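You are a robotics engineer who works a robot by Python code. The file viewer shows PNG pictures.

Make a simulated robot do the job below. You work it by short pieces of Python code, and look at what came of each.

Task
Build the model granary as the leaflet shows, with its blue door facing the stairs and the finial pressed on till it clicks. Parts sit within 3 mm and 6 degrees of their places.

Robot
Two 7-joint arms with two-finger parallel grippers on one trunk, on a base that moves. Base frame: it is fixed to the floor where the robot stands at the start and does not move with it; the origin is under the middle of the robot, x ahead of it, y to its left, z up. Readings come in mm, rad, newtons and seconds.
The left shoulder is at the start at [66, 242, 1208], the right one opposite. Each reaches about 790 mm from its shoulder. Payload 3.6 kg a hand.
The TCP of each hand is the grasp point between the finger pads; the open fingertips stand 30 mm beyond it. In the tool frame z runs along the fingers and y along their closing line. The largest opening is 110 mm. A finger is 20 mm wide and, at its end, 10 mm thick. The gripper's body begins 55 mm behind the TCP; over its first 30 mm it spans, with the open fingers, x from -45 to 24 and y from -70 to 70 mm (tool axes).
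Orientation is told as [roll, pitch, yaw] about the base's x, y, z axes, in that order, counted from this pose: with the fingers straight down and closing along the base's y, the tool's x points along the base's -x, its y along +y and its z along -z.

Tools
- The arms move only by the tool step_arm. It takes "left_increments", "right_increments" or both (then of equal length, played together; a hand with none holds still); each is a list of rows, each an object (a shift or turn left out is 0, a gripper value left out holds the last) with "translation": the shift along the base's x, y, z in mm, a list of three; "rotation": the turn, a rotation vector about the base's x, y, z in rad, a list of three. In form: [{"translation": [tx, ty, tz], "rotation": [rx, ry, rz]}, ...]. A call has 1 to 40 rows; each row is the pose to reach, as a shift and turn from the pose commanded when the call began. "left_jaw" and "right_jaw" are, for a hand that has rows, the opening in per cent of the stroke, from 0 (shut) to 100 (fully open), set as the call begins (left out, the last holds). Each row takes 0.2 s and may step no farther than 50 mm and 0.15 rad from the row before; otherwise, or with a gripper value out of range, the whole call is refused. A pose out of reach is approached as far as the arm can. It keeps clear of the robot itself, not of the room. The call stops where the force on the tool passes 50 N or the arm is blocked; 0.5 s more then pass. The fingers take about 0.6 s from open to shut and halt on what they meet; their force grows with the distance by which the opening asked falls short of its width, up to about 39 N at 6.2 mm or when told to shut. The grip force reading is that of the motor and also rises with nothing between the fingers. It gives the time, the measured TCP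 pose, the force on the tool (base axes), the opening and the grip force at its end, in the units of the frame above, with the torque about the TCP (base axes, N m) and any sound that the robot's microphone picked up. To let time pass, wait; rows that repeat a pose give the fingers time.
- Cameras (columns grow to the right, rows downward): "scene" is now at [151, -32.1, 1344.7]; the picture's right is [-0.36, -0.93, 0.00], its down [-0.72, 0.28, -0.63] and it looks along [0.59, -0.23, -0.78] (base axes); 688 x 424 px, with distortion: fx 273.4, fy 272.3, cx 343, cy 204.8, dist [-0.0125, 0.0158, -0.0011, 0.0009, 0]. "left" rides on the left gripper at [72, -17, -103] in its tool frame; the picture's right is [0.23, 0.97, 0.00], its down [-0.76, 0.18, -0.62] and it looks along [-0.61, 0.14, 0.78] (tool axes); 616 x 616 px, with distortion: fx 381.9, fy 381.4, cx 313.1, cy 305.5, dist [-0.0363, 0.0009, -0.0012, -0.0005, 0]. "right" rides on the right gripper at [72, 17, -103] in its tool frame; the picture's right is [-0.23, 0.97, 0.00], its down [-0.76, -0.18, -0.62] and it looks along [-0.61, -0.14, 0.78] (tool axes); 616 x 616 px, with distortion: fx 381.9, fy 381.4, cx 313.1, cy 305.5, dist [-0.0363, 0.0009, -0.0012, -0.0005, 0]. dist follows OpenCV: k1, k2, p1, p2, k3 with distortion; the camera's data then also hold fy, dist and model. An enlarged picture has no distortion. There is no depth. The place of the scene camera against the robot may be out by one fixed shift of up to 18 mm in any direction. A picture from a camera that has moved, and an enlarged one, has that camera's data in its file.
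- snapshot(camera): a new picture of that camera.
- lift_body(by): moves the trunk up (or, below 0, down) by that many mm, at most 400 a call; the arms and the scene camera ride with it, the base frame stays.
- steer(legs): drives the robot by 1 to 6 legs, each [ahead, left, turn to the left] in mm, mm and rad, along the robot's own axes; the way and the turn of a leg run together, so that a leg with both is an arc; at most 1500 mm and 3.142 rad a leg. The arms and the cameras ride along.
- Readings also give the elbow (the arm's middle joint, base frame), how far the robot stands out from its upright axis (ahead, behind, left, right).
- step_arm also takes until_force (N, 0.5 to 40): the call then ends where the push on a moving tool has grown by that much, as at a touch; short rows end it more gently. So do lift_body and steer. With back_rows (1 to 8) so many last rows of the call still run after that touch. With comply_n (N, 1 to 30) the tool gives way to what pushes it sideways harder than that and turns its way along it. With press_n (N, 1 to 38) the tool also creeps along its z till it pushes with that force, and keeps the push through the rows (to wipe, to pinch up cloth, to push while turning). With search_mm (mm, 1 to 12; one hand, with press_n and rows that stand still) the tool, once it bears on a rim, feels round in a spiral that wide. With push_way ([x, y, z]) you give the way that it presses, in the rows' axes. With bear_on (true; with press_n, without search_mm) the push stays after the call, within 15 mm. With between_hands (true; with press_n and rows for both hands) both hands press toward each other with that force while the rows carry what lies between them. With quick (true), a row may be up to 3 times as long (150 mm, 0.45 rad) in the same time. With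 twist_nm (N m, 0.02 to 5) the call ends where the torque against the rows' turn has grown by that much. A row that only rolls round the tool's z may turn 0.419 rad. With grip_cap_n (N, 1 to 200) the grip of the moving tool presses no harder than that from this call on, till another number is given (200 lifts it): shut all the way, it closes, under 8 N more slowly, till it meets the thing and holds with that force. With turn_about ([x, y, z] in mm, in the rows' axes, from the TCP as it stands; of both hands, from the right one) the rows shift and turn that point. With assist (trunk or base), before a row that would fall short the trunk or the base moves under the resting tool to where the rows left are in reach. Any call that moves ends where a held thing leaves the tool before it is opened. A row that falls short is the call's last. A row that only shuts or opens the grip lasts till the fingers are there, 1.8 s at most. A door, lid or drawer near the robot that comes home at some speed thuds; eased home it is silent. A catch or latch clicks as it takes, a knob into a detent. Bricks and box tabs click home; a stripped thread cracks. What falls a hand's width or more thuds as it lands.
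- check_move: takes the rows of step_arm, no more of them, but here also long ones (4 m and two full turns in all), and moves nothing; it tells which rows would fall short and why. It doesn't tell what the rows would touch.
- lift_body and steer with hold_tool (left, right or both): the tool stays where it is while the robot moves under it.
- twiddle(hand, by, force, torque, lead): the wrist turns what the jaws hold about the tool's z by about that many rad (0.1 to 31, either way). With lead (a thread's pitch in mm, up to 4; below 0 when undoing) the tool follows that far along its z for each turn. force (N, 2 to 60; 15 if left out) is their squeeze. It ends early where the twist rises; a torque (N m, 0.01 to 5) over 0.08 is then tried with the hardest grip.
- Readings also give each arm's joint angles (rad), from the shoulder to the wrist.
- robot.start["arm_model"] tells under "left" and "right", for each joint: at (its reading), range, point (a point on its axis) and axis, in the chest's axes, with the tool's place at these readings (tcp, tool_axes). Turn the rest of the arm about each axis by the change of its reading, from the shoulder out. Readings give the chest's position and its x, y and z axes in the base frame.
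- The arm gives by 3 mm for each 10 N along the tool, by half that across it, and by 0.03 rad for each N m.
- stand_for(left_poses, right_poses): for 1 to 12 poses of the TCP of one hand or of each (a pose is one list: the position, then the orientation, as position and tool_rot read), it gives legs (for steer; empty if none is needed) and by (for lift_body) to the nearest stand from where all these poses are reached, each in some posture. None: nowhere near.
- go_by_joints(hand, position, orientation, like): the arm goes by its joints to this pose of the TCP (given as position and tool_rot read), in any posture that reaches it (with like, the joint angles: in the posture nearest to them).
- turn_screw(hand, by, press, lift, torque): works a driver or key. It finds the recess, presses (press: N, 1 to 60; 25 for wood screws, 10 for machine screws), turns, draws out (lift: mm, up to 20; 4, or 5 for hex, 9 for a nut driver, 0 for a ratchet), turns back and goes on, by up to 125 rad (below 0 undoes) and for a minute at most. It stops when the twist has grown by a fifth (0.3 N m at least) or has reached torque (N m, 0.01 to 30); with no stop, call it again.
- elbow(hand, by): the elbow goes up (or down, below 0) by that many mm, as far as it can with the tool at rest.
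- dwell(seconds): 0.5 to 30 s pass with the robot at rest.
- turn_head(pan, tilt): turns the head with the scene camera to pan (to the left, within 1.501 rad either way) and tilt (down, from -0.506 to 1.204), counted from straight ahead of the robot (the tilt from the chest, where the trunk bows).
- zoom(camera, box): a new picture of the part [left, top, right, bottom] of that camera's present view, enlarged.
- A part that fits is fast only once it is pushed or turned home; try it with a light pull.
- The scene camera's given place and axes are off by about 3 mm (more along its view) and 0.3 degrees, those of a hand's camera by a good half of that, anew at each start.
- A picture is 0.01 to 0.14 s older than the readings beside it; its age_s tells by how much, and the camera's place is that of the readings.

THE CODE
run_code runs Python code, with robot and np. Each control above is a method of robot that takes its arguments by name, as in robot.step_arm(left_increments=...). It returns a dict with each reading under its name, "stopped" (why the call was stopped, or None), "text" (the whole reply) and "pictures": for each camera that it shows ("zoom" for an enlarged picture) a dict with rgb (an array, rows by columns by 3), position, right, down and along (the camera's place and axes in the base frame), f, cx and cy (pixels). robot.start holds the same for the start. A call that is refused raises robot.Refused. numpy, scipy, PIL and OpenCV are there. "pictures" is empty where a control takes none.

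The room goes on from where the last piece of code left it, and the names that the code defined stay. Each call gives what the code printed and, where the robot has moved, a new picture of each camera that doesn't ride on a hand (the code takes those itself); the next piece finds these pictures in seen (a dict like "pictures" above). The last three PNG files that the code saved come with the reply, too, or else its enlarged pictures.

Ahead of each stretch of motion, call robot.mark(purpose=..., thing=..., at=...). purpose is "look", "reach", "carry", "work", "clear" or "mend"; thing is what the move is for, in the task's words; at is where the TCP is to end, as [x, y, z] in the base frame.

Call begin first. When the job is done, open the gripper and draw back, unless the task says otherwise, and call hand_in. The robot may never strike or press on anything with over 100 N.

Request:
begin()

```text
The code runs in /workdir/runs/start0.
clock: 0.0
left_position: [474.0, -39.0, 1198.1]
left_tool_rot: [0.0, 0.0, 0.001]
left_contact_force: [1.2, 0.4, -0.1]
left_moment: [0.01, 0.01, 0.0]
left_finger_gap: 110.0
left_finger_force: 0.0
left_joint angles: [2.133, 0.019, -1.595, 1.213, 2.707, -2.107, 1.937]
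left_elbow: [349.5, 216.0, 1338.0]
right_position: [287.6, -377.8, 1197.7]
right_tool_rot: [0.0, -0.001, 0.001]
right_contact_force: [-0.5, 0.0, 1.8]
right_moment: [-0.01, 0.01, -0.04]
right_finger_gap: 109.9
right_finger_force: 0.1
right_joint angles: [0.49, 2.402, -0.143, 2.231, 2.861, -1.613, 0.826]
right_elbow: [9.9, -456.7, 1433.7]
trunk travel left (down, up): [-323.0, 440.0]
robot x, y, heading: [1.8, 1.3, 0.0]
stands out: [529.0, 270.0, 297.0, 531.0]
chest position: [45.8, -0.1, 1210.6]
chest axes: [[0.9918, 0.0, -0.1276], [0.0, 1.0, 0.0002], [0.1276, -0.0002, 0.9918]]
head pan, tilt: [-0.374, 0.89]
at 0 s; pictures: scene
```

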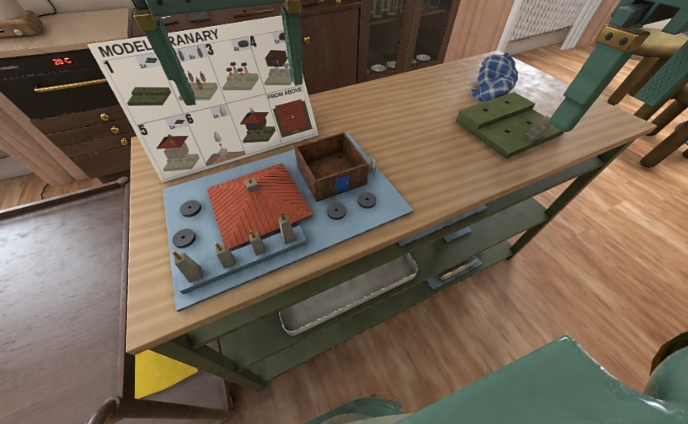

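```python
from PIL import Image
print(robot.start.keys())
for k,v in robot.start.items():
    if k not in('pictures','text'): print(k, v)
def save(p,name):
    Image.fromarray(p['rgb']).save(name)
r=robot.zoom(camera='scene',box=[85,10,325,190]); save(r['pictures']['zoom'],'a.png'); print(r['text']); print({k:v for k,v in r['pictures']['zoom'].items() if k!='rgb'}, r['pictures']['zoom']['rgb'].shape)
r=robot.zoom(camera='scene',box=[155,120,420,320]); save(r['pictures']['zoom'],'b.png')
r=robot.zoom(camera='scene',box=[440,60,600,180]); save(r['pictures']['zoom'],'c.png')
```

```text
dict_keys(['stopped', 'text', 'clock', 'left_position', 'left_tool_rot', 'left_contact_force', 'left_moment', 'left_finger_gap', 'left_finger_force', 'left_joint angles', 'left_elbow', 'right_position', 'right_tool_rot', 'right_contact_force', 'right_moment', 'right_finger_gap', 'right_finger_force', 'right_joint angles', 'right_elbow', 'trunk travel left (down, up)', 'robot x, y, heading', 'stands out', 'chest position', 'chest axes', 'head pan, tilt', 'pictures', 'arm_model'])
stopped None
clock 0.0
left_position [474.0, -39.0, 1198.1]
left_tool_rot [0.0, 0.0, 0.001]
left_contact_force [1.2, 0.4, -0.1]
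left_moment [0.01, 0.01, 0.0]
left_finger_gap 110.0
left_finger_force 0.0
left_joint angles [2.133, 0.019, -1.595, 1.213, 2.707, -2.107, 1.937]
left_elbow [349.5, 216.0, 1338.0]
right_position [287.6, -377.8, 1197.7]
right_tool_rot [0.0, -0.001, 0.001]
right_contact_force [-0.5, 0.0, 1.8]
right_moment [-0.01, 0.01, -0.04]
right_finger_gap 109.9
right_finger_force 0.1
right_joint angles [0.49, 2.402, -0.143, 2.231, 2.861, -1.613, 0.826]
right_elbow [9.9, -456.7, 1433.7]
trunk travel left (down, up) [-323.0, 440.0]
robot x, y, heading [1.8, 1.3, 0.0]
stands out [529.0, 270.0, 297.0, 531.0]
chest position [45.8, -0.1, 1210.6]
chest axes [[0.9918, 0.0, -0.1276], [0.0, 1.0, 0.0002], [0.1276, -0.0002, 0.9918]]
head pan, tilt [-0.374, 0.89]
arm_model {'left': {'at': [2.13279, 0.0185, -1.5961, 1.21283, 2.70666, -2.10731, 1.93801], 'range': [[-1.15192, 2.96706], [-0.40143, 2.56563], [-2.56563, 2.56563], [0.03491, 2.51327], [-2.86234, 2.86234], [-2.86234, 2.86234], [-3.00197, 3.00197]], 'point': [[19.5, 173.9, 0.2], [19.5, 241.9, 0.2], [98.6, 243.7, 50.1], [284.2, 218.6, 166.2], [336.9, 143.7, 197.1], [400.2, -38.4, 231.6], [407.3, -38.4, 177.0]], 'axis': [[0.0, -1.0, 0.0002], [-0.5332, 0.0002, 0.846], [-0.8459, -0.0187, -0.5331], [0.5326, 0.0251, -0.846], [-0.3236, 0.9296, -0.1762], [-0.8655, 0.3111, 0.3926], [-0.1279, 0.0002, 0.9918]], 'slides': [False, False, False, False, False, False, False], 'tcp': [424.5, -38.4, 43.1], 'tool_axes': [[-0.9918, 0.0002, -0.1279], [0.0002, 1.0, -0.0002], [0.1279, -0.0002, -0.9918]]}, 'right': {'at': [0.49009, 2.40227, -0.14399, 2.23123, 2.8599, -1.61338, 0.82467], 'range': [[-1.15192, 2.96706], [-0.40143, 2.56563], [-2.56563, 2.56563], [0.03491, 2.51327], [-2.86234, 2.86234], [-2.86234, 2.86234], [-3.00197, 3.00197]], 'point': [[19.5, -173.5, 0.2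], [19.5, -241.5, 0.3], [-13.1, -304.5, 61.3], [-62.4, -454.8, 214.8], [32.6, -441.8, 227.5], [216.4, -377.3, 208.1], [223.5, -377.3, 153.5]], 'axis': [[0.0, -1.0, 0.0002], [-0.8821, -0.0001, -0.4711], [-0.3481, -0.6737, 0.6519], [-0.1876, 0.7314, 0.6556], [0.9389, 0.3295, -0.099], [0.6951, -0.5872, -0.4147], [0.1279, 0.0001, -0.9918]], 'slides': [False, False, False, False, False, False, False], 'tcp': [240.8, -377.2, 19.6], 'tool_axes': [[-0.9918, -0.0008, -0.1279], [-0.0008, 1.0, 0.0], [0.1279, 0.0001, -0.9918]]}}
2.32 times; it has an f, cx and cy of its own
{'position': array([ 151. ,  -32.1, 1344.7]), 'right': array([-0.3644, -0.9312,  0.    ]), 'down': array([-0.7243,  0.2834, -0.6286]), 'along': array([ 0.5853, -0.229 , -0.7778]), 'f': 635.0, 'cx': 664.7, 'cy': 454.2, 'age_s': 0.138} (420, 688, 3)
at 0 s; pictures: a.png, b.png, c.png
```

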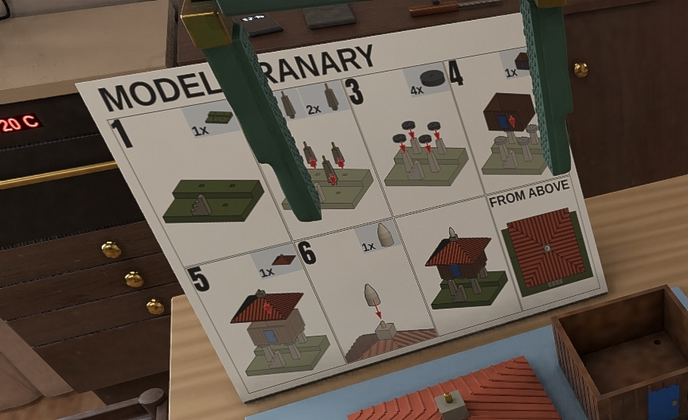

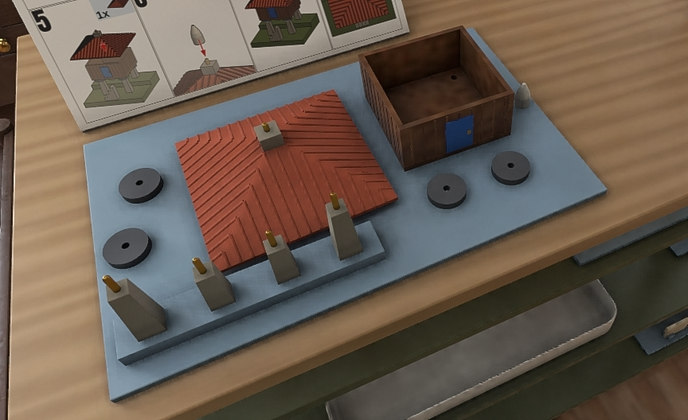

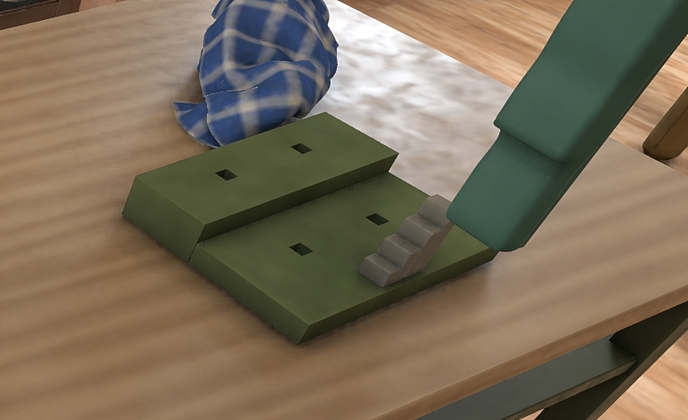

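```python
r=robot.zoom(camera='scene',box=[170,35,260,105]); save(r['pictures']['zoom'],'a.png'); print(r['text'])
r=robot.snapshot(camera='left'); save(r['pictures']['left'],'b.png'); L0=r['pictures']['left']; print({k:v for k,v in L0.items() if k!='rgb'})
r=robot.snapshot(camera='right'); save(r['pictures']['right'],'c.png'); R0=r['pictures']['right']; print({k:v for k,v in R0.items() if k!='rgb'})
S0=robot.start['pictures']['scene']; print({k:v for k,v in S0.items() if k!='rgb'})
```

```text
5.98 times; it has an f, cx and cy of its own
{'position': array([ 400.7,  -56.9, 1299.5]), 'right': array([-2.267e-01,  9.740e-01, -4.000e-04]), 'down': array([0.7618, 0.1776, 0.6229]), 'along': array([ 0.6067,  0.1409, -0.7823]), 'f': 381.9, 'cx': 313.1, 'cy': 305.5, 'fy': 381.4, 'dist': array([-0.0363,  0.0009, -0.0012, -0.0005,  0.    ]), 'model': 'radial', 'age_s': 0.103}
{'position': array([ 215.4, -361.5, 1302.4]), 'right': array([2.269e-01, 9.739e-01, 5.000e-04]), 'down': array([ 0.7616, -0.1778,  0.6232]), 'along': array([ 0.607 , -0.141 , -0.7821]), 'f': 381.9, 'cx': 313.1, 'cy': 305.5, 'fy': 381.4, 'dist': array([-0.0363,  0.0009, -0.0012, -0.0005,  0.    ]), 'model': 'radial', 'age_s': 0.112}
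{'position': array([ 151. ,  -32.1, 1344.7]), 'right': array([-0.3644, -0.9312,  0.    ]), 'down': array([-0.7243,  0.2834, -0.6286]), 'along': array([ 0.5853, -0.229 , -0.7778]), 'f': 273.4, 'cx': 343.0, 'cy': 204.8, 'fy': 272.3, 'dist': array([-0.0125,  0.0158, -0.0011,  0.0009,  0.    ]), 'model': 'radial', 'age_s': 0.138}
at 0 s; pictures: a.png, b.png, c.png
```

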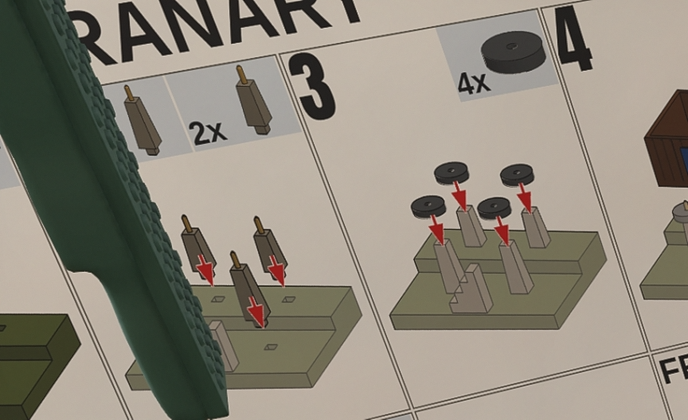

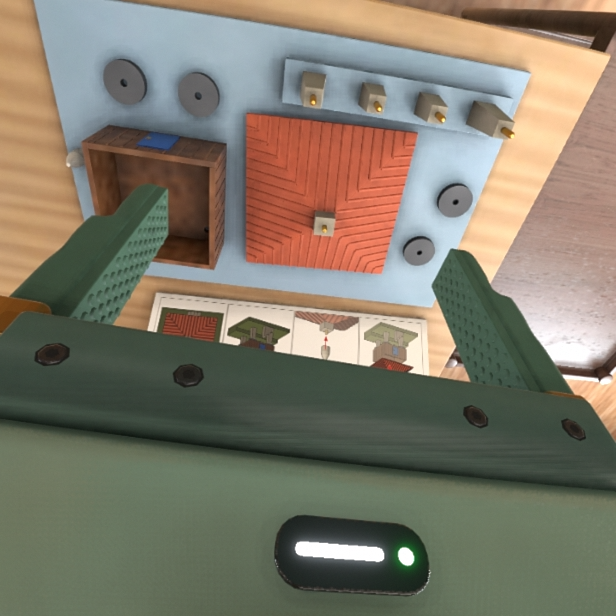

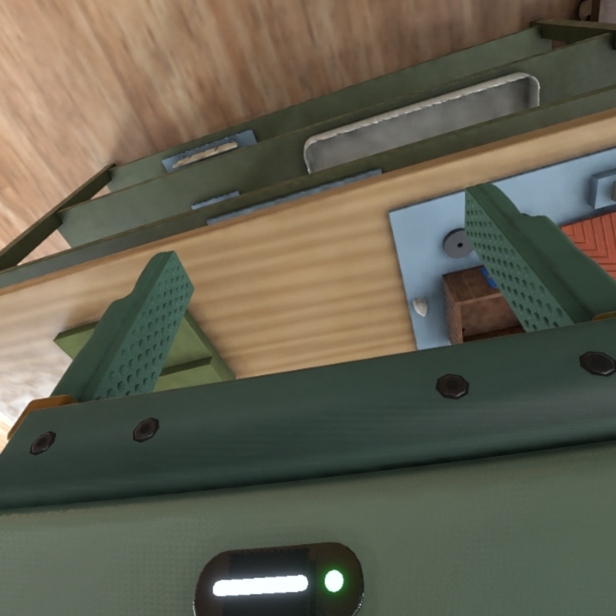

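```python
Z={}
def zoom(cam,box,name,key=None):
    r=robot.zoom(camera=cam,box=box); p=r['pictures']['zoom']; save(p,name); Z[key or name]=p
    print(name,p['rgb'].shape,{k:(np.round(v,4).tolist() if isinstance(v,np.ndarray) else v) for k,v in p.items() if k!='rgb'})
    return p
zoom('left',[270,20,540,200],'a.png','L_pill')
zoom('left',[50,40,250,290],'b.png','L_box')
zoom('left',[230,90,490,290],'c.png','L_roof')
```

```text
a.png (616, 616, 3) {'position': [400.7, -56.9, 1299.5], 'right': [-0.2267, 0.974, -0.0004], 'down': [0.7618, 0.1776, 0.6229], 'along': [0.6067, 0.1409, -0.7823], 'f': 844.0, 'cx': 96.8, 'cy': 730.8, 'age_s': 0.103}
b.png (616, 616, 3) {'position': [400.7, -56.9, 1299.5], 'right': [-0.2267, 0.974, -0.0004], 'down': [0.7618, 0.1776, 0.6229], 'along': [0.6067, 0.1409, -0.7823], 'f': 907.7, 'cx': 706.3, 'cy': 652.7, 'age_s': 0.103}
c.png (616, 616, 3) {'position': [400.7, -56.9, 1299.5], 'right': [-0.2267, 0.974, -0.0004], 'down': [0.7618, 0.1776, 0.6229], 'along': [0.6067, 0.1409, -0.7823], 'f': 889.4, 'cx': 195.7, 'cy': 581.8, 'age_s': 0.103}
at 0 s; pictures: a.png, b.png, c.png
```

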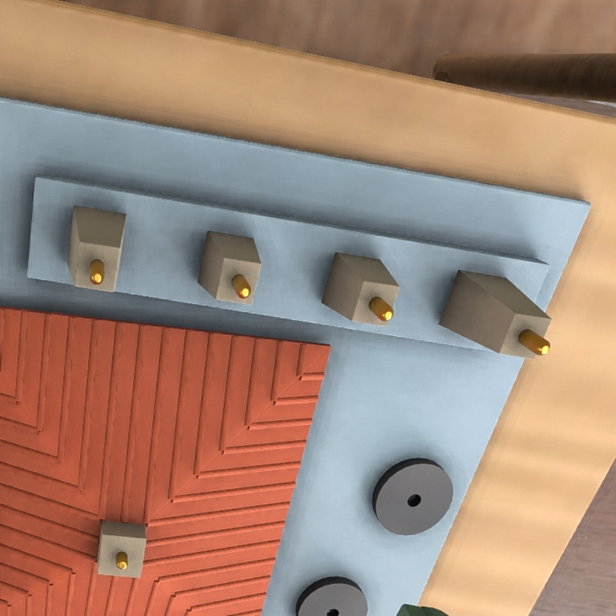

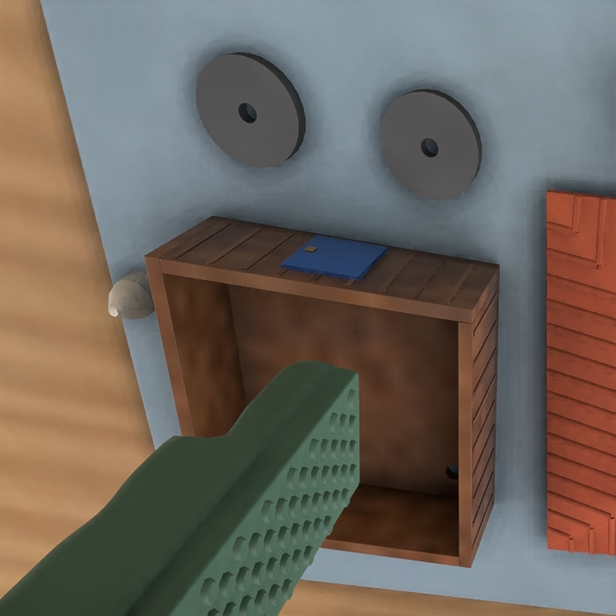

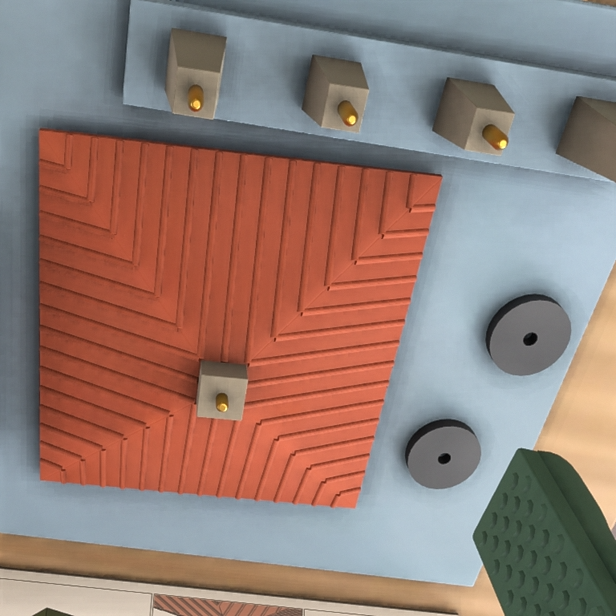

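```python
zoom('scene',[160,200,320,305],'a.png','S_pill')
zoom('scene',[285,120,400,230],'b.png','S_box')
zoom('scene',[450,85,570,165],'c.png','S_base')
```

```text
a.png (420, 688, 3) {'position': [151.0, -32.1, 1344.7], 'right': [-0.3644, -0.9312, 0.0], 'down': [-0.7243, 0.2834, -0.6286], 'along': [0.5853, -0.229, -0.7778], 'f': 1084.4, 'cx': 754.2, 'cy': 19.0, 'age_s': 0.138}
b.png (420, 688, 3) {'position': [151.0, -32.1, 1344.7], 'right': [-0.3644, -0.9312, 0.0], 'down': [-0.7243, 0.2834, -0.6286], 'along': [0.5853, -0.229, -0.7778], 'f': 1040.4, 'cx': 346.0, 'cy': 324.0, 'age_s': 0.138}
c.png (420, 688, 3) {'position': [151.0, -32.1, 1344.7], 'right': [-0.3644, -0.9312, 0.0], 'down': [-0.7243, 0.2834, -0.6286], 'along': [0.5853, -0.229, -0.7778], 'f': 1427.6, 'cx': -527.2, 'cy': 627.7, 'age_s': 0.138}
at 0 s; pictures: a.png, b.png, c.png
```

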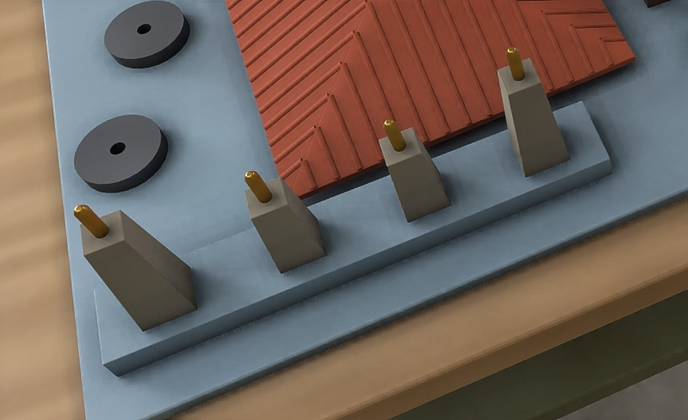

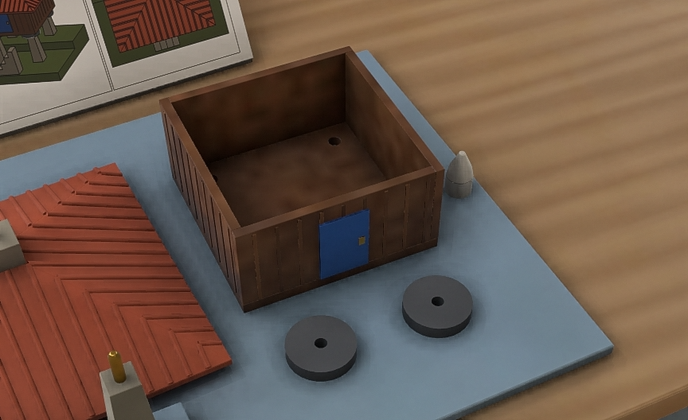

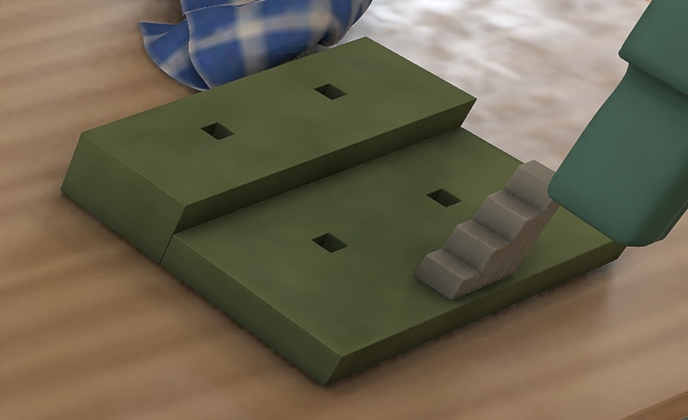

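```python
zoom('scene',[130,105,240,180],'a.png')
zoom('scene',[225,80,325,150],'b.png')
zoom('scene',[230,30,310,100],'c.png')
```

```text
a.png (420, 688, 3) {'position': [151.0, -32.1, 1344.7], 'right': [-0.3644, -0.9312, 0.0], 'down': [-0.7243, 0.2834, -0.6286], 'along': [0.5853, -0.229, -0.7778], 'f': 1522.0, 'cx': 1226.3, 'cy': 558.4, 'age_s': 0.138}
b.png (420, 688, 3) {'position': [151.0, -32.1, 1344.7], 'right': [-0.3644, -0.9312, 0.0], 'down': [-0.7243, 0.2834, -0.6286], 'along': [0.5853, -0.229, -0.7778], 'f': 1631.9, 'cx': 751.0, 'cy': 748.8, 'age_s': 0.138}
c.png (420, 688, 3) {'position': [151.0, -32.1, 1344.7], 'right': [-0.3644, -0.9312, 0.0], 'down': [-0.7243, 0.2834, -0.6286], 'along': [0.5853, -0.229, -0.7778], 'f': 1633.8, 'cx': 781.5, 'cy': 1049.3, 'age_s': 0.138}
at 0 s; pictures: a.png, b.png, c.png
```

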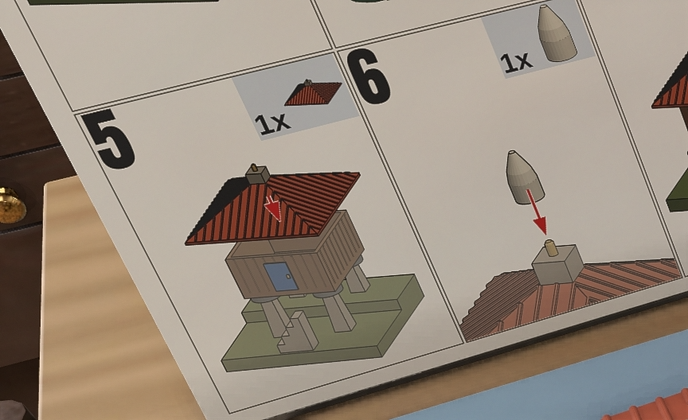

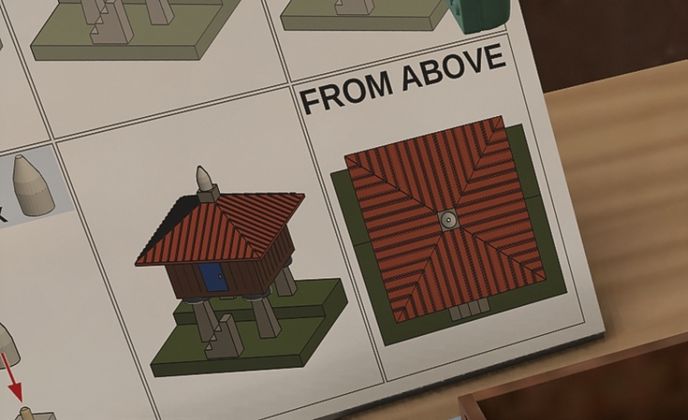

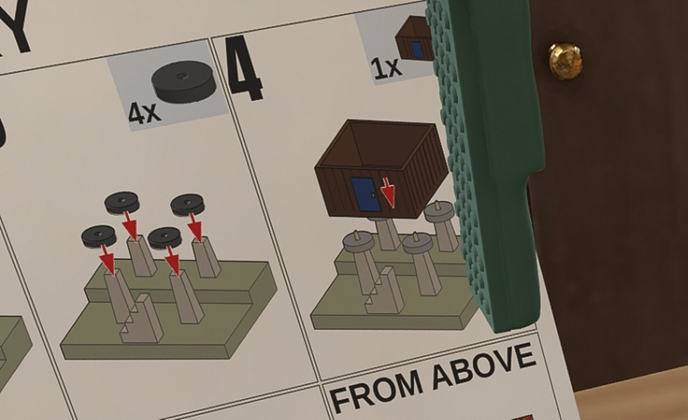

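```python
import cv2
np.set_printoptions(precision=1,suppress=True,linewidth=150)
def ray(p,u,v):
    if 'dist' in p and p['dist'] is not None:
        K=np.array([[p['f'],0,p['cx']],[0,p.get('fy',p['f']),p['cy']],[0,0,1]])
        x,y=cv2.undistortPoints(np.array([[[u,v]]],float),K,np.array(p['dist'],float))[0,0]
    else:
        x=(u-p['cx'])/p['f']; y=(v-p['cy'])/p['f']
    d=np.array(p['along'])+x*np.array(p['right'])+y*np.array(p['down'])
    return np.array(p['position'],float), d/np.linalg.norm(d)
def proj(p,X):
    X=np.array(X,float)-np.array(p['position'])
    c=np.stack([X@np.array(p['right']),X@np.array(p['down']),X@np.array(p['along'])],-1)
    x=c[...,0]/c[...,2]; y=c[...,1]/c[...,2]
    if 'dist' in p and p['dist'] is not None:
        k1,k2,p1,p2,k3=p['dist']; r2=x*x+y*y; s=1+k1*r2+k2*r2*r2+k3*r2**3
        x,y=x*s+2*p1*x*y+p2*(r2+2*x*x), y*s+p1*(r2+2*y*y)+2*p2*x*y
    return np.stack([p['cx']+p['f']*x,p['cy']+p.get('fy',p['f'])*y],-1)
def onz(p,u,v,z):
    o,d=ray(p,u,v); return o+d*(z-o[2])/d[2]
def tri(*obs):
    A=np.zeros((3,3));b=np.zeros(3);rs=[]
    for p,u,v in obs:
        o,d=ray(p,u,v); M=np.eye(3)-np.outer(d,d); A+=M;b+=M@o; rs.append((o,M))
    X=np.linalg.solve(A,b)
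    return X,np.array([np.linalg.norm(M@(X-o)) for o,M in rs])
for n,a,b in [('P1',(97,277),(513,50)),('P2',(243,291),(390,123)),('P3',(386,314),(251,174)),('P4',(542,348),(81,208)),('D1',(414,500),(117,148)),('D2',(332,613),(143,29)),('roofc',(330,346),(283,197)),('rack1',(35,178),(611,157)),('rack2',(548,264),(104,363)),('rack3',(28,277),(583,101))]:
    print(n,*tri((Z['L_pill'],*a),(Z['S_pill'],*b)))
for n,a,b in [('D3',(429,147),(321,343)),('D4',(247,112),(437,301)),('fin',(113,312),(462,153)),('boxFR',(145,256),(444,170)),('boxFL',(472,310),(237,232)),('boxBL',(471,567),(160,100)),('boxFRb',(213,216),(437,245)),('boxFLb',(499,265),(245,311))]:
    print(n,*tri((Z['L_box'],*a),(Z['S_box'],*b)))
zoom('right',[370,170,616,360],'a.png','R_box')
zoom('right',[40,270,260,420],'b.png','R_base')
```

```text
P1 [460.2 -40.9 963.2] [2.2 2.2]
P2 [456.2  17.1 942.6] [4. 4.]
P3 [451.8  75.8 941.1] [5.2 5.2]
P4 [447.5 135.2 956.7] [6.4 6.4]
D1 [542.9 155.9 872.3] [6.6 6.6]
D2 [615.9 139.2 876.2] [6.8 6.8]
roofc [479.2  79.1 879.1] [6.1 6.1]
rack1 [444.8 -71.8 879. ] [1.7 1.7]
rack2 [425.9 163.6 872.5] [6.4 6.4]
rack3 [481.7 -67.9 880.4] [1.7 1.7]
D3 [ 494.6 -151.8  877.8] [0.5 0.5]
D4 [ 498.5 -224.8  878.4] [0.6 0.6]
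fin [ 583.5 -277.7  904.4] [1.8 1.8]
boxFR [ 544.  -244.9  935.2] [1.5 1.5]
boxFL [ 532.8 -119.   943.7] [0. 0.]
boxBL [ 648.5 -109.4  948.4] [1.1 1.1]
boxFRb [ 544.4 -245.5  872.2] [1.3 1.3]
boxFLb [ 535.9 -119.9  874.2] [0.9 0.9]
a.png (616, 616, 3) {'position': [215.4, -361.5, 1302.4], 'right': [0.2269, 0.9739, 0.0005], 'down': [0.7616, -0.1778, 0.6232], 'along': [0.607, -0.141, -0.7821], 'f': 922.8, 'cx': -137.7, 'cy': 408.1, 'age_s': 0.112}
b.png (616, 616, 3) {'position': [215.4, -361.5, 1302.4], 'right': [0.2269, 0.9739, 0.0005], 'down': [0.7616, -0.1778, 0.6232], 'along': [0.607, -0.141, -0.7821], 'f': 1040.5, 'cx': 760.7, 'cy': 196.8, 'age_s': 0.112}
at 0 s; pictures: a.png, b.png
```

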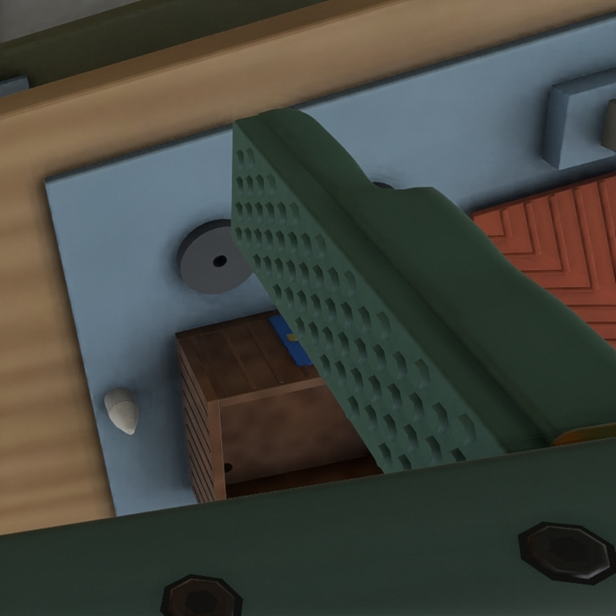

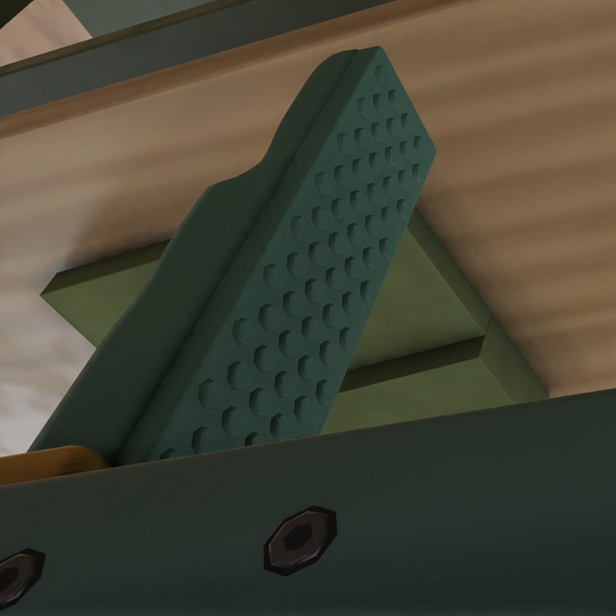

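```python
from scipy.optimize import least_squares
from scipy.spatial.transform import Rotation as Rot
zoom('scene',[360,175,425,225],'a.png','S_tc')
zoom('scene',[165,245,235,315],'b.png','S_tl')
zoom('scene',[225,165,275,205],'c.png','S_rp')
```

```text
a.png (420, 688, 3) {'position': [151.0, -32.1, 1344.7], 'right': [-0.3644, -0.9312, 0.0], 'down': [-0.7243, 0.2834, -0.6286], 'along': [0.5853, -0.229, -0.7778], 'f': 2289.5, 'cx': -70.9, 'cy': 250.2, 'age_s': 0.138}
b.png (420, 688, 3) {'position': [151.0, -32.1, 1344.7], 'right': [-0.3644, -0.9312, 0.0], 'down': [-0.7243, 0.2834, -0.6286], 'along': [0.5853, -0.229, -0.7778], 'f': 1626.0, 'cx': 1197.8, 'cy': -241.3, 'age_s': 0.138}
c.png (420, 688, 3) {'position': [151.0, -32.1, 1344.7], 'right': [-0.3644, -0.9312, 0.0], 'down': [-0.7243, 0.2834, -0.6286], 'along': [0.5853, -0.229, -0.7778], 'f': 2858.3, 'cx': 1318.4, 'cy': 417.7, 'age_s': 0.138}
at 0 s; pictures: a.png, b.png, c.png
```

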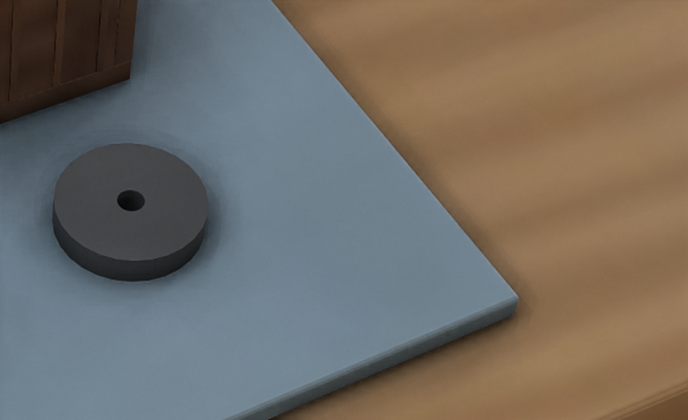

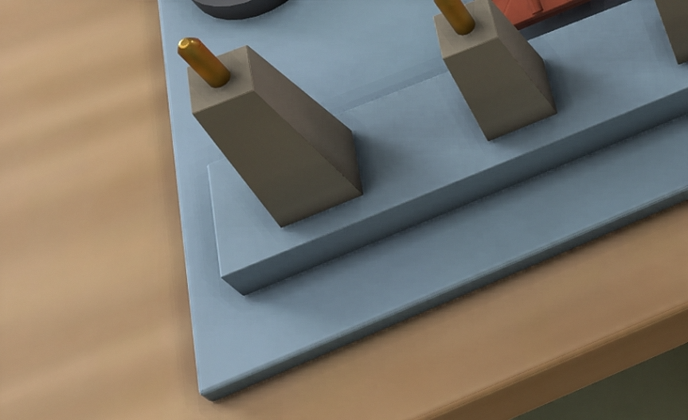

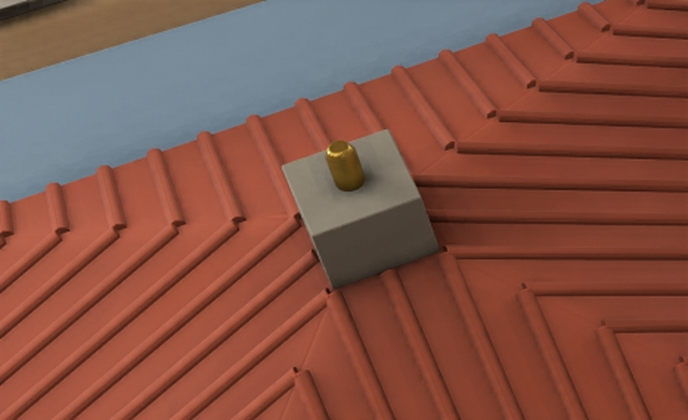

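```python
obs={
'P1':[('L_pill',97,277),('S_pill',513,50)],
'P2':[('L_pill',243,292),('S_pill',390,123)],
'P3':[('L_pill',386,314),('S_pill',251,174)],
'P4':[('L_pill',543,348),('S_tl',187,44)],
'D1':[('L_pill',414,500),('S_pill',117,148)],
'D2':[('L_roof',444,458),('S_pill',143,29)],
'D3':[('L_box',429,147),('S_box',321,343)],
'D4':[('L_box',247,112),('S_tc',131,200),('R_box',220,261)],
'fin':[('L_box',113,312),('S_box',462,153),('R_box',133,432)],
'boxFR':[('L_box',145,256),('S_box',444,170),('R_box',208,402)],
'boxFRb':[('L_box',213,216),('S_tc',130,78),('R_box',176,334)],
'boxFL':[('L_box',472,310),('S_box',237,232)],
'boxBL':[('L_box',471,567),('S_box',160,100)],
'boxFLb':[('L_box',499,265),('S_box',245,311)],
'trayFR':[('S_tc',517,298),('R_box',46,182)],
'trayFL':[('S_tl',201,394),('L_pill',590,204)],
'rack1':[('L_pill',35,178),('S_pill',611,157),('R_box',565,91)],
'rack2':[('L_pill',548,264),('S_tl',222,276)],
'rack3':[('L_pill',28,277),('S_pill',583,101),('R_box',559,168)],
'roofpin':[('L_roof',222,405),('S_rp',339,147)],
'chimFL':[('L_roof',247,379),('S_rp',312,234)],
'chimFR':[('L_roof',199,375),('S_rp',421,197)],
'chimBL':[('L_roof',243,421),('S_rp',282,165)],
'chimBR':[('L_roof',197,417),('S_rp',387,129)],
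'baseStepL':[('S_base',184,206),('R_base',480,356)],
'baseStepLlow':[('S_base',174,234),('R_base',485,335)],
'baseStepLbot':[('S_base',161,263),('R_base',491,315)],
}
def adj(p,dp,dr):
    q=dict(p); R=Rot.from_rotvec(dr).as_matrix()
    q['position']=np.array(p['position'])+dp
    for k in('right','down','along'): q[k]=R@np.array(p[k])
    return q
names=list(obs)
X0=np.array([tri(*[(Z[k],u,v) for k,u,v in obs[n]])[0] for n in names])
def unpack(x):
    return {'S':(x[0:3],x[3:6]),'L':(x[6:9],x[9:12]),'R':(x[12:15],x[15:18])}
def res(x):
    c=unpack(x); X=x[18:].reshape(-1,3); r=[]
    for i,n in enumerate(names):
        for k,u,v in obs[n]:
            r+=list((proj(adj(Z[k],*c[k[0]]),X[i])-[u,v])/(Z[k]['f']/900))
    r+=list(x[0:3]/10)+list(x[3:6]/0.004)+list(x[6:9]/1.2)+list(x[9:12]/0.002)+list(x[12:15]/1.2)+list(x[15:18]/0.002)
    return np.array(r)
s=least_squares(res,np.r_[np.zeros(18),X0.ravel()],x_scale='jac',loss='soft_l1')
C=unpack(s.x)
for k in C: print(k,C[k][0],np.degrees(C[k][1]).round(2).tolist())
P0={n:s.x[18:].reshape(-1,3)[i] for i,n in enumerate(names)}
for n in names: print(n,P0[n],[ (proj(adj(Z[k],*C[k[0]]),P0[n])-[u,v]).round(1).tolist() for k,u,v in obs[n]])
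```

```text
S [  0.5  -0.5 -14.7] [-0.28, -0.05, -0.08]
L [-1.1  0.6  4.3] [0.1, 0.04, 0.03]
R [ 1.1 -0.5 -2.1] [-0.11, 0.01, -0.08]
P1 [462.1 -41.3 948. ] [[-0.3, -0.1], [-0.6, 0.1]]
P2 [457.4  18.  928.9] [[0.1, 0.0], [0.2, -0.0]]
P3 [451.7  77.1 930.2] [[0.2, 0.1], [0.3, 0.0]]
P4 [446.6 137.  947.5] [[0.1, 0.0], [0.2, 0.0]]
D1 [545.4 158.5 859.4] [[0.1, 0.1], [0.1, 0.0]]
D2 [623.6 143.8 858.2] [[0.2, 0.2], [0.4, 0.1]]
D3 [ 498.  -155.8  860.4] [[0.2, 0.0], [0.4, -0.2]]
D4 [ 502.2 -231.2  860.9] [[0.1, 0.2], [1.2, -0.7], [0.1, -0.5]]
fin [ 592.7 -287.4  884.3] [[0.2, -0.2], [-0.2, -1.1], [-0.2, -0.3]]
boxFR [ 551.4 -253.4  916.4] [[0.2, 0.1], [0.6, -1.3], [-0.0, -0.8]]
boxFRb [ 551.1 -253.3  852.1] [[-0.3, 0.2], [-1.2, -1.4], [-0.1, -1.3]]
boxFL [ 541.  -122.5  922.1] [[-0.7, -0.1], [-2.2, 0.3]]
boxBL [ 673.5 -115.   915.2] [[-0.3, -0.1], [-0.5, 0.1]]
boxFLb [ 542.5 -123.3  853.2] [[-0.3, -0.1], [-0.6, 0.2]]
trayFR [ 441.1 -316.7  850. ] [[0.8, 2.0], [0.2, 0.6]]
trayFL [398.6 176.9 849.6] [[-0.3, -0.0], [-0.1, -0.1]]
rack1 [445.2 -72.9 863.5] [[-0.1, -0.2], [-0.1, 2.4], [0.1, 2.7]]
rack2 [424.2 163.8 865.5] [[0.2, 0.1], [0.6, 0.1]]
rack3 [483.6 -68.9 865.8] [[0.0, -0.5], [-1.3, -0.6], [-0.4, 0.1]]
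roofpin [583.2  -0.4 932.3] [[0.3, 0.1], [1.4, -0.1]]
chimFL [572.9   9.3 921.7] [[0.3, 0.1], [1.3, -0.1]]
chimFR [576.8 -12.6 920. ] [[0.6, 0.2], [3.7, -0.2]]
chimBL [594.5  12.7 921.3] [[-0.6, -0.2], [-3.3, 0.1]]
chimBR [598.1  -8.9 920.2] [[-0.1, -0.0], [-0.3, 0.0]]
baseStepL [ 620.  -625.9  882.6] [[0.4, 1.6], [0.2, 0.9]]
baseStepLlow [ 618.8 -626.   866.4] [[0.2, 0.6], [0.1, 0.3]]
baseStepLbot [ 620.3 -627.1  847.2] [[-0.3, -1.0], [-0.1, -0.6]]
at 0 s; pictures: none, as the robot has not moved
```

```python
def A(k): return adj(Z[k],*C[k[0]])
sb=A('S_base')
for n,uv,z in [('sockBL',(217,131),883),('sockBR',(330,91),883),('sockFL',(329,242),865.5),('sockFR',(443,198),865.5),('upBL',(82,133),883),('upBR',(366,37),883),('upFR',(476,98),883),('upFL',(184,206),883),('lowFL',(342,355),865.5),('lowFLb',(326,385),847),('upBLb',(61,190),847),('lowBR',(461,126),865.5)]:
    print(n,onz(sb,*uv,z))
lp=A('L_pill')
for n,uv,z in [('P1 base',[(73,207),(126,213)],865),('P1 top',[(78,242),(120,247),(115,291),(73,287)],933),('P2 base',[(208,231),(254,238),(198,281)],865),('P2 top',[(222,260),(261,265),(253,303),(215,298)],914),('P4 base',[(458,270),(506,277),(440,321)],865),('P4 top',[(517,313),(551,318),(536,358),(500,353)],933)]:
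    print(n,[onz(lp,*a,z) for a in uv])
lr=A('L_roof')
for z in (858,862,866,870): print(z,[onz(lr,*a,z) for a in [(39,128),(441,176),(356,507),(40,479)]])
print(tri((A('L_roof'),441,176),(A('S_pill'),283,197)),tri((A('L_roof'),39,128),(A('S_pill'),634,58)))
lb=A('L_box')
print([onz(lb,*a,860) for a in [(380,143),(478,152),(432,90),(426,199)]])
zoom('scene',[355,140,395,185],'a.png','S_fin')
zoom('left',[45,130,110,190],'b.png','L_fin')
zoom('scene',[475,100,535,140],'c.png','S_sock')
```

```text
sockBL [ 672.8 -690.9  883. ]
sockBR [ 683.  -780.9  883. ]
sockFL [ 584.1 -700.8  865.5]
sockFR [ 593.2 -789.5  865.5]
upBL [ 698.6 -618.3  883. ]
upBR [ 723.7 -845.7  883. ]
upFR [ 646.5 -855.   883. ]
upFL [ 620.8 -626.1  883. ]
lowFL [ 507.9 -640.   865.5]
lowFLb [ 506.7 -639.7  847. ]
upBLb [ 697.4 -617.2  847. ]
lowBR [ 645.6 -855.1  865.5]
P1 base [array([451.9, -54.4, 865. ]), array([448.8, -30.8, 865. ])]
P1 top [array([454.6, -50.4, 933. ]), array([452.6, -34.3, 933. ]), array([467.9, -32.5, 933. ]), array([470.3, -49. , 933. ])]
P2 base [array([447.2,   7. , 865. ]), array([445.1,  28.1, 865. ]), array([467.6,   8.6, 865. ])]
P2 top [array([450.4,   8.6, 914. ]), array([448.5,  24.8, 914. ]), array([462.7,  26.4, 914. ]), array([464.5,  10.2, 914. ])]
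P4 base [array([435.9, 124.7, 865. ]), array([433.4, 147.9, 865. ]), array([457.7, 126.9, 865. ])]
P4 top [array([438.9, 127.3, 933. ]), array([437.5, 141.7, 933. ]), array([452.6, 144.1, 933. ]), array([454.3, 128.5, 933. ])]
858 [array([ 503.8, -104.7,  858. ]), array([481.4,  81.8, 858. ]), array([667.2, 105.6, 858. ]), array([690.5, -81.6, 858. ])]
862 [array([ 502.9, -104.3,  862. ]), array([480.7,  80.6, 862. ]), array([664.8, 104.2, 862. ]), array([687.9, -81.4, 862. ])]
866 [array([ 501.9, -103.8,  866. ]), array([479.9,  79.3, 866. ]), array([662.4, 102.7, 866. ]), array([685.3, -81.2, 866. ])]
870 [array([ 501. , -103.4,  870. ]), array([479.2,  78.1, 870. ]), array([660. , 101.3, 870. ]), array([682.7, -80.9, 870. ])]
(array([480. ,  80.3, 866.7]), array([1.1, 1.1])) (array([ 502.9, -103.7,  862. ]), array([0.6, 0.6]))
[array([ 501.4, -176.6,  860. ]), array([ 495.3, -135.2,  860. ]), array([ 476.4, -155.6,  860. ]), array([ 519.4, -156.4,  860. ])]
a.png (420, 688, 3) {'position': [151.0, -32.1, 1344.7], 'right': [-0.3644, -0.9312, 0.0], 'down': [-0.7243, 0.2834, -0.6286], 'along': [0.5853, -0.229, -0.7778], 'f': 2547.3, 'cx': 45.7, 'cy': 605.7, 'age_s': 0.138}
b.png (616, 616, 3) {'position': [400.7, -56.9, 1299.5], 'right': [-0.2267, 0.974, -0.0004], 'down': [0.7618, 0.1776, 0.6229], 'along': [0.6067, 0.1409, -0.7823], 'f': 3405.7, 'cx': 2449.3, 'cy': 1630.9, 'age_s': 0.103}
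c.png (420, 688, 3) {'position': [151.0, -32.1, 1344.7], 'right': [-0.3644, -0.9312, 0.0], 'down': [-0.7243, 0.2834, -0.6286], 'along': [0.5853, -0.229, -0.7778], 'f': 2858.3, 'cx': -1349.4, 'cy': 1099.3, 'age_s': 0.138}
at 0 s; pictures: a.png, b.png, c.png
```

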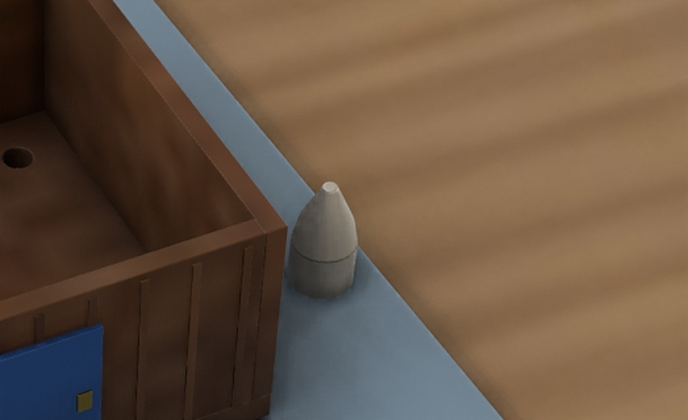

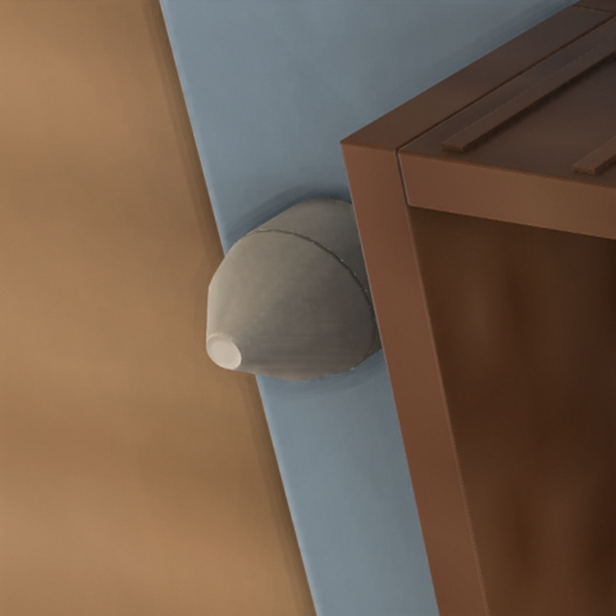

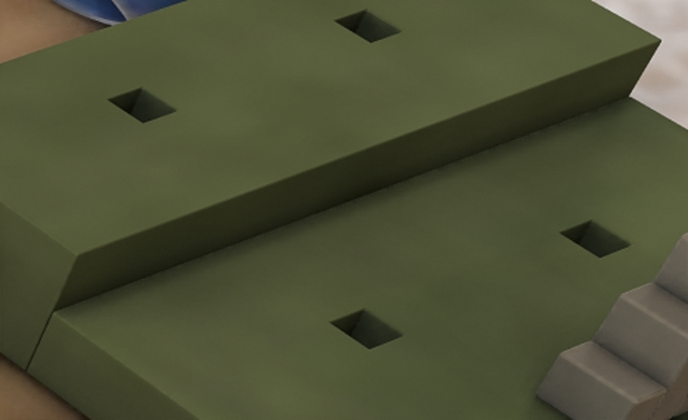

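```python
yw=np.radians(6)
poses=[[447,137,935,0,0,yw],[447,137,1000,0,0,yw],[545,158,882,0,0,yw],[624,144,882,0,0,yw],[683,-781,935,0,0,yw],[683,-781,1010,0,0,yw],[593,-790,935,0,0,yw],[633,-740,1100,0,0,yw],[592,-287,890,0,0,yw]]
for sel in (poses,[p for i,p in enumerate(poses) if i not in (2,3)],poses[4:]):
    r=robot.stand_for(right_poses=sel); print(r['text'] if isinstance(r,dict) else r)
r=robot.stand_for(left_poses=poses); print(r['text'] if isinstance(r,dict) else r)
s0=adj(S0,*C['S'])
print([onz(s0,*a,846) for a in [(127,351),(657,126),(131,140),(500,52),(400,238)]])
```

```text
legs: None
by: None
legs: [[150.0, -225.0, 0.0], [0.0, 0.0, 0.524]]
by: 0.0
legs: [[150.0, -375.0, 0.0]]
by: -100.0
legs: [[75.0, -375.0, 0.0], [0.0, 0.0, -1.047]]
by: -100.0
[array([361.6, 250.5, 846. ]), array([  459.8, -1148.2,   846. ]), array([952.6, 292.8, 846. ]), array([ 1050.4, -1096.7,   846. ]), array([ 390.6, -256. ,  846. ])]
at 0 s; pictures: scene
```

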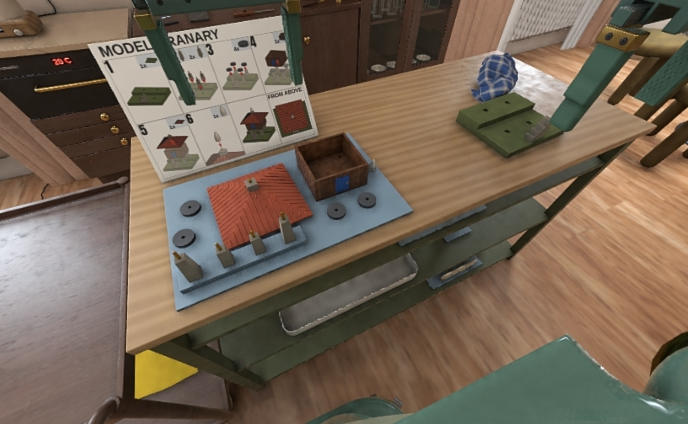

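```python
def sf(**k):
    r=robot.stand_for(**k); return r.get('legs'),r.get('by')
for x in (700,800,850,900,950):
    print('ahead',x,sf(right_poses=[[x,-400,935,0,0,0]]),sf(left_poses=[[x,-100,935,0,0,0]]))
def ps(y1,y2,m=0):
    return [[447,137+m,935,0,0,y1],[447,137+m,1000,0,0,y1],[545,158+m,882,0,0,y1],[624+m*.6,144+m*.8,882,0,0,y1],[683+m*.6,-781-m*.8,935,0,0,y2],[683+m*.6,-781-m*.8,1010,0,0,y2],[593,-790-m,935,0,0,y2],[633,-740,1100,0,0,y2]]
for y1,y2 in [(6,6),(96,6),(6,-84),(96,-84),(-84,-84),(96,96)]:
    for m in (0,20):
        print(y1,y2,m,'R',sf(right_poses=ps(np.radians(y1),np.radians(y2),m)),'L',sf(left_poses=ps(np.radians(y1),np.radians(y2),m)))
for z in (100,200,300,400): print(z,onz(s0,360,397,z),onz(s0,400,405,z))
print('shelf/legs',[onz(s0,*a,0) for a in [(262,388),(512,256)]])
```

```text
ahead 700 ([[75.0, -75.0, 0.0], [0.0, 0.0, 0.262]], -100.0) ([[150.0, -150.0, 0.0], [0.0, 0.0, -0.262]], 0.0)
ahead 800 ([[150.0, -150.0, 0.0], [0.0, 0.0, 0.524]], 0.0) ([[150.0, -150.0, 0.0], [0.0, 0.0, -0.524]], -100.0)
ahead 850 ([[150.0, -225.0, 0.0], [0.0, 0.0, 0.524]], -100.0) ([[150.0, -225.0, 0.0], [0.0, 0.0, -0.524]], -100.0)
ahead 900 ([[150.0, -375.0, 0.0], [0.0, 0.0, 1.047]], -200.0) ([[150.0, -300.0, 0.0], [0.0, 0.0, -0.524]], -200.0)
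ahead 950 ([[150.0, -375.0, 0.0], [0.0, 0.0, 1.047]], -200.0) ([[150.0, -300.0, 0.0], [0.0, 0.0, -0.524]], -200.0)
6 6 0 R ([[150.0, -450.0, 0.0], [0.0, 0.0, 1.571]], -100.0) L ([[150.0, -375.0, 0.0], [0.0, 0.0, -1.047]], -100.0)
6 6 20 R ([[150.0, -450.0, 0.0], [0.0, 0.0, 1.571]], -100.0) L ([[150.0, -375.0, 0.0], [0.0, 0.0, -1.047]], -100.0)
96 6 0 R ([[150.0, -450.0, 0.0], [0.0, 0.0, 1.571]], -100.0) L ([[150.0, -375.0, 0.0], [0.0, 0.0, -1.047]], -100.0)
96 6 20 R ([[150.0, -450.0, 0.0], [0.0, 0.0, 1.571]], -100.0) L ([[150.0, -375.0, 0.0], [0.0, 0.0, -1.047]], -100.0)
6 -84 0 R ([[150.0, -450.0, 0.0], [0.0, 0.0, 1.571]], -100.0) L ([[150.0, -375.0, 0.0], [0.0, 0.0, -1.047]], -100.0)
6 -84 20 R ([[150.0, -450.0, 0.0], [0.0, 0.0, 1.571]], -100.0) L ([[150.0, -375.0, 0.0], [0.0, 0.0, -1.047]], -100.0)
96 -84 0 R ([[150.0, -450.0, 0.0], [0.0, 0.0, 1.571]], -100.0) L ([[150.0, -375.0, 0.0], [0.0, 0.0, -1.047]], -100.0)
96 -84 20 R ([[150.0, -450.0, 0.0], [0.0, 0.0, 1.571]], -100.0) L ([[150.0, -375.0, 0.0], [0.0, 0.0, -1.047]], -100.0)
-84 -84 0 R ([[150.0, -450.0, 0.0], [0.0, 0.0, 1.571]], -100.0) L ([[150.0, -375.0, 0.0], [0.0, 0.0, -1.047]], -100.0)
-84 -84 20 R ([[150.0, -450.0, 0.0], [0.0, 0.0, 1.571]], -100.0) L ([[150.0, -375.0, 0.0], [0.0, 0.0, -1.047]], -100.0)
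96 96 0 R ([[150.0, -450.0, 0.0], [0.0, 0.0, 1.571]], -100.0) L ([[150.0, -375.0, 0.0], [0.0, 0.0, -1.047]], -100.0)
96 96 20 R ([[150.0, -450.0, 0.0], [0.0, 0.0, 1.571]], -100.0) L ([[150.0, -375.0, 0.0], [0.0, 0.0, -1.047]], -100.0)
100 [ 201.8 -125.   100. ] [ 127.1 -250.8  100. ]
200 [ 197.8 -117.4  200. ] [ 129.  -233.1  200. ]
300 [ 193.7 -109.9  300. ] [ 131.  -215.3  300. ]
400 [ 189.6 -102.4  400. ] [ 133.  -197.6  400. ]
shelf/legs [array([378.5, 225.8,   0. ]), array([  483.3, -1159.8,     0. ])]
at 0 s; pictures: scene
```

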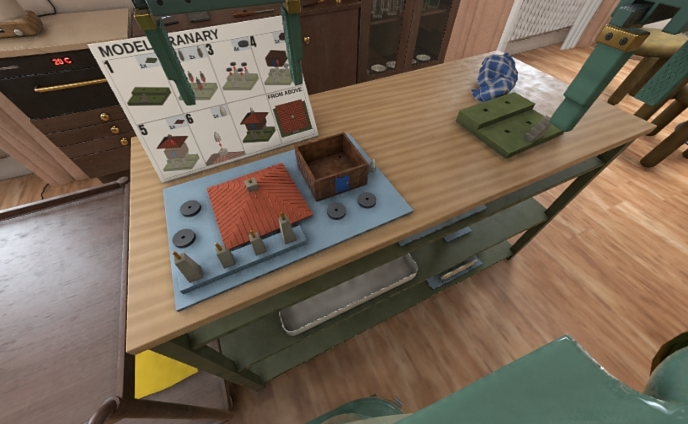

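```python
lp0=np.array(robot.start['left_position'])
for x in (600,640,680,720,760,800,850):
    t=np.array([x,242,935])-lp0
    r=robot.check_move(left_increments=[{'translation':t.tolist()}])
    print(x,r['text'][:500])
```

```text
600 every row is in reach
640 every row is in reach
680 left hand would fall short: row 1 (row 1: the arm is stretched; short by 28.0 mm and 0.0 rad; the last pose is in reach with the trunk moved by -50.0 mm; with assist the robot looks for a place from which the rows are in reach)
720 left hand would fall short: row 1 (row 1: the arm is stretched; short by 99.0 mm and 0.0 rad; the last pose is in reach with the trunk moved by -150.0 mm; with assist the robot looks for a place from which the rows are in reach)
760 left hand would fall short: row 1 (row 1: the arm is stretched; short by 166.0 mm and 0.0 rad; no clear posture reaches the last pose from here; it does with the base 100.0 mm ahead and 0.0 to the left and the trunk moved by -150.0; with assist the robot looks for a place from which the rows are in reach)
800 left hand would fall short: row 1 (row 1: the arm is stretched; short by 224.0 mm and 0.0 rad; no clear posture reaches the last pose from here; it does with the base 100.0 mm ahead and 0.0 to the left and the trunk moved by -300.0; with assist the robot looks for a place from which the rows are in reach)
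850 left hand would fall short: row 1 (row 1: the arm is stretched; short by 291.0 mm and 0.0 rad; no clear posture reaches the last pose from here; it does with the base 200.0 mm ahead and 0.0 to the left and the trunk moved by -150.0; with assist the robot looks for a place from which the rows are in reach)
at 0 s; pictures: scene
```

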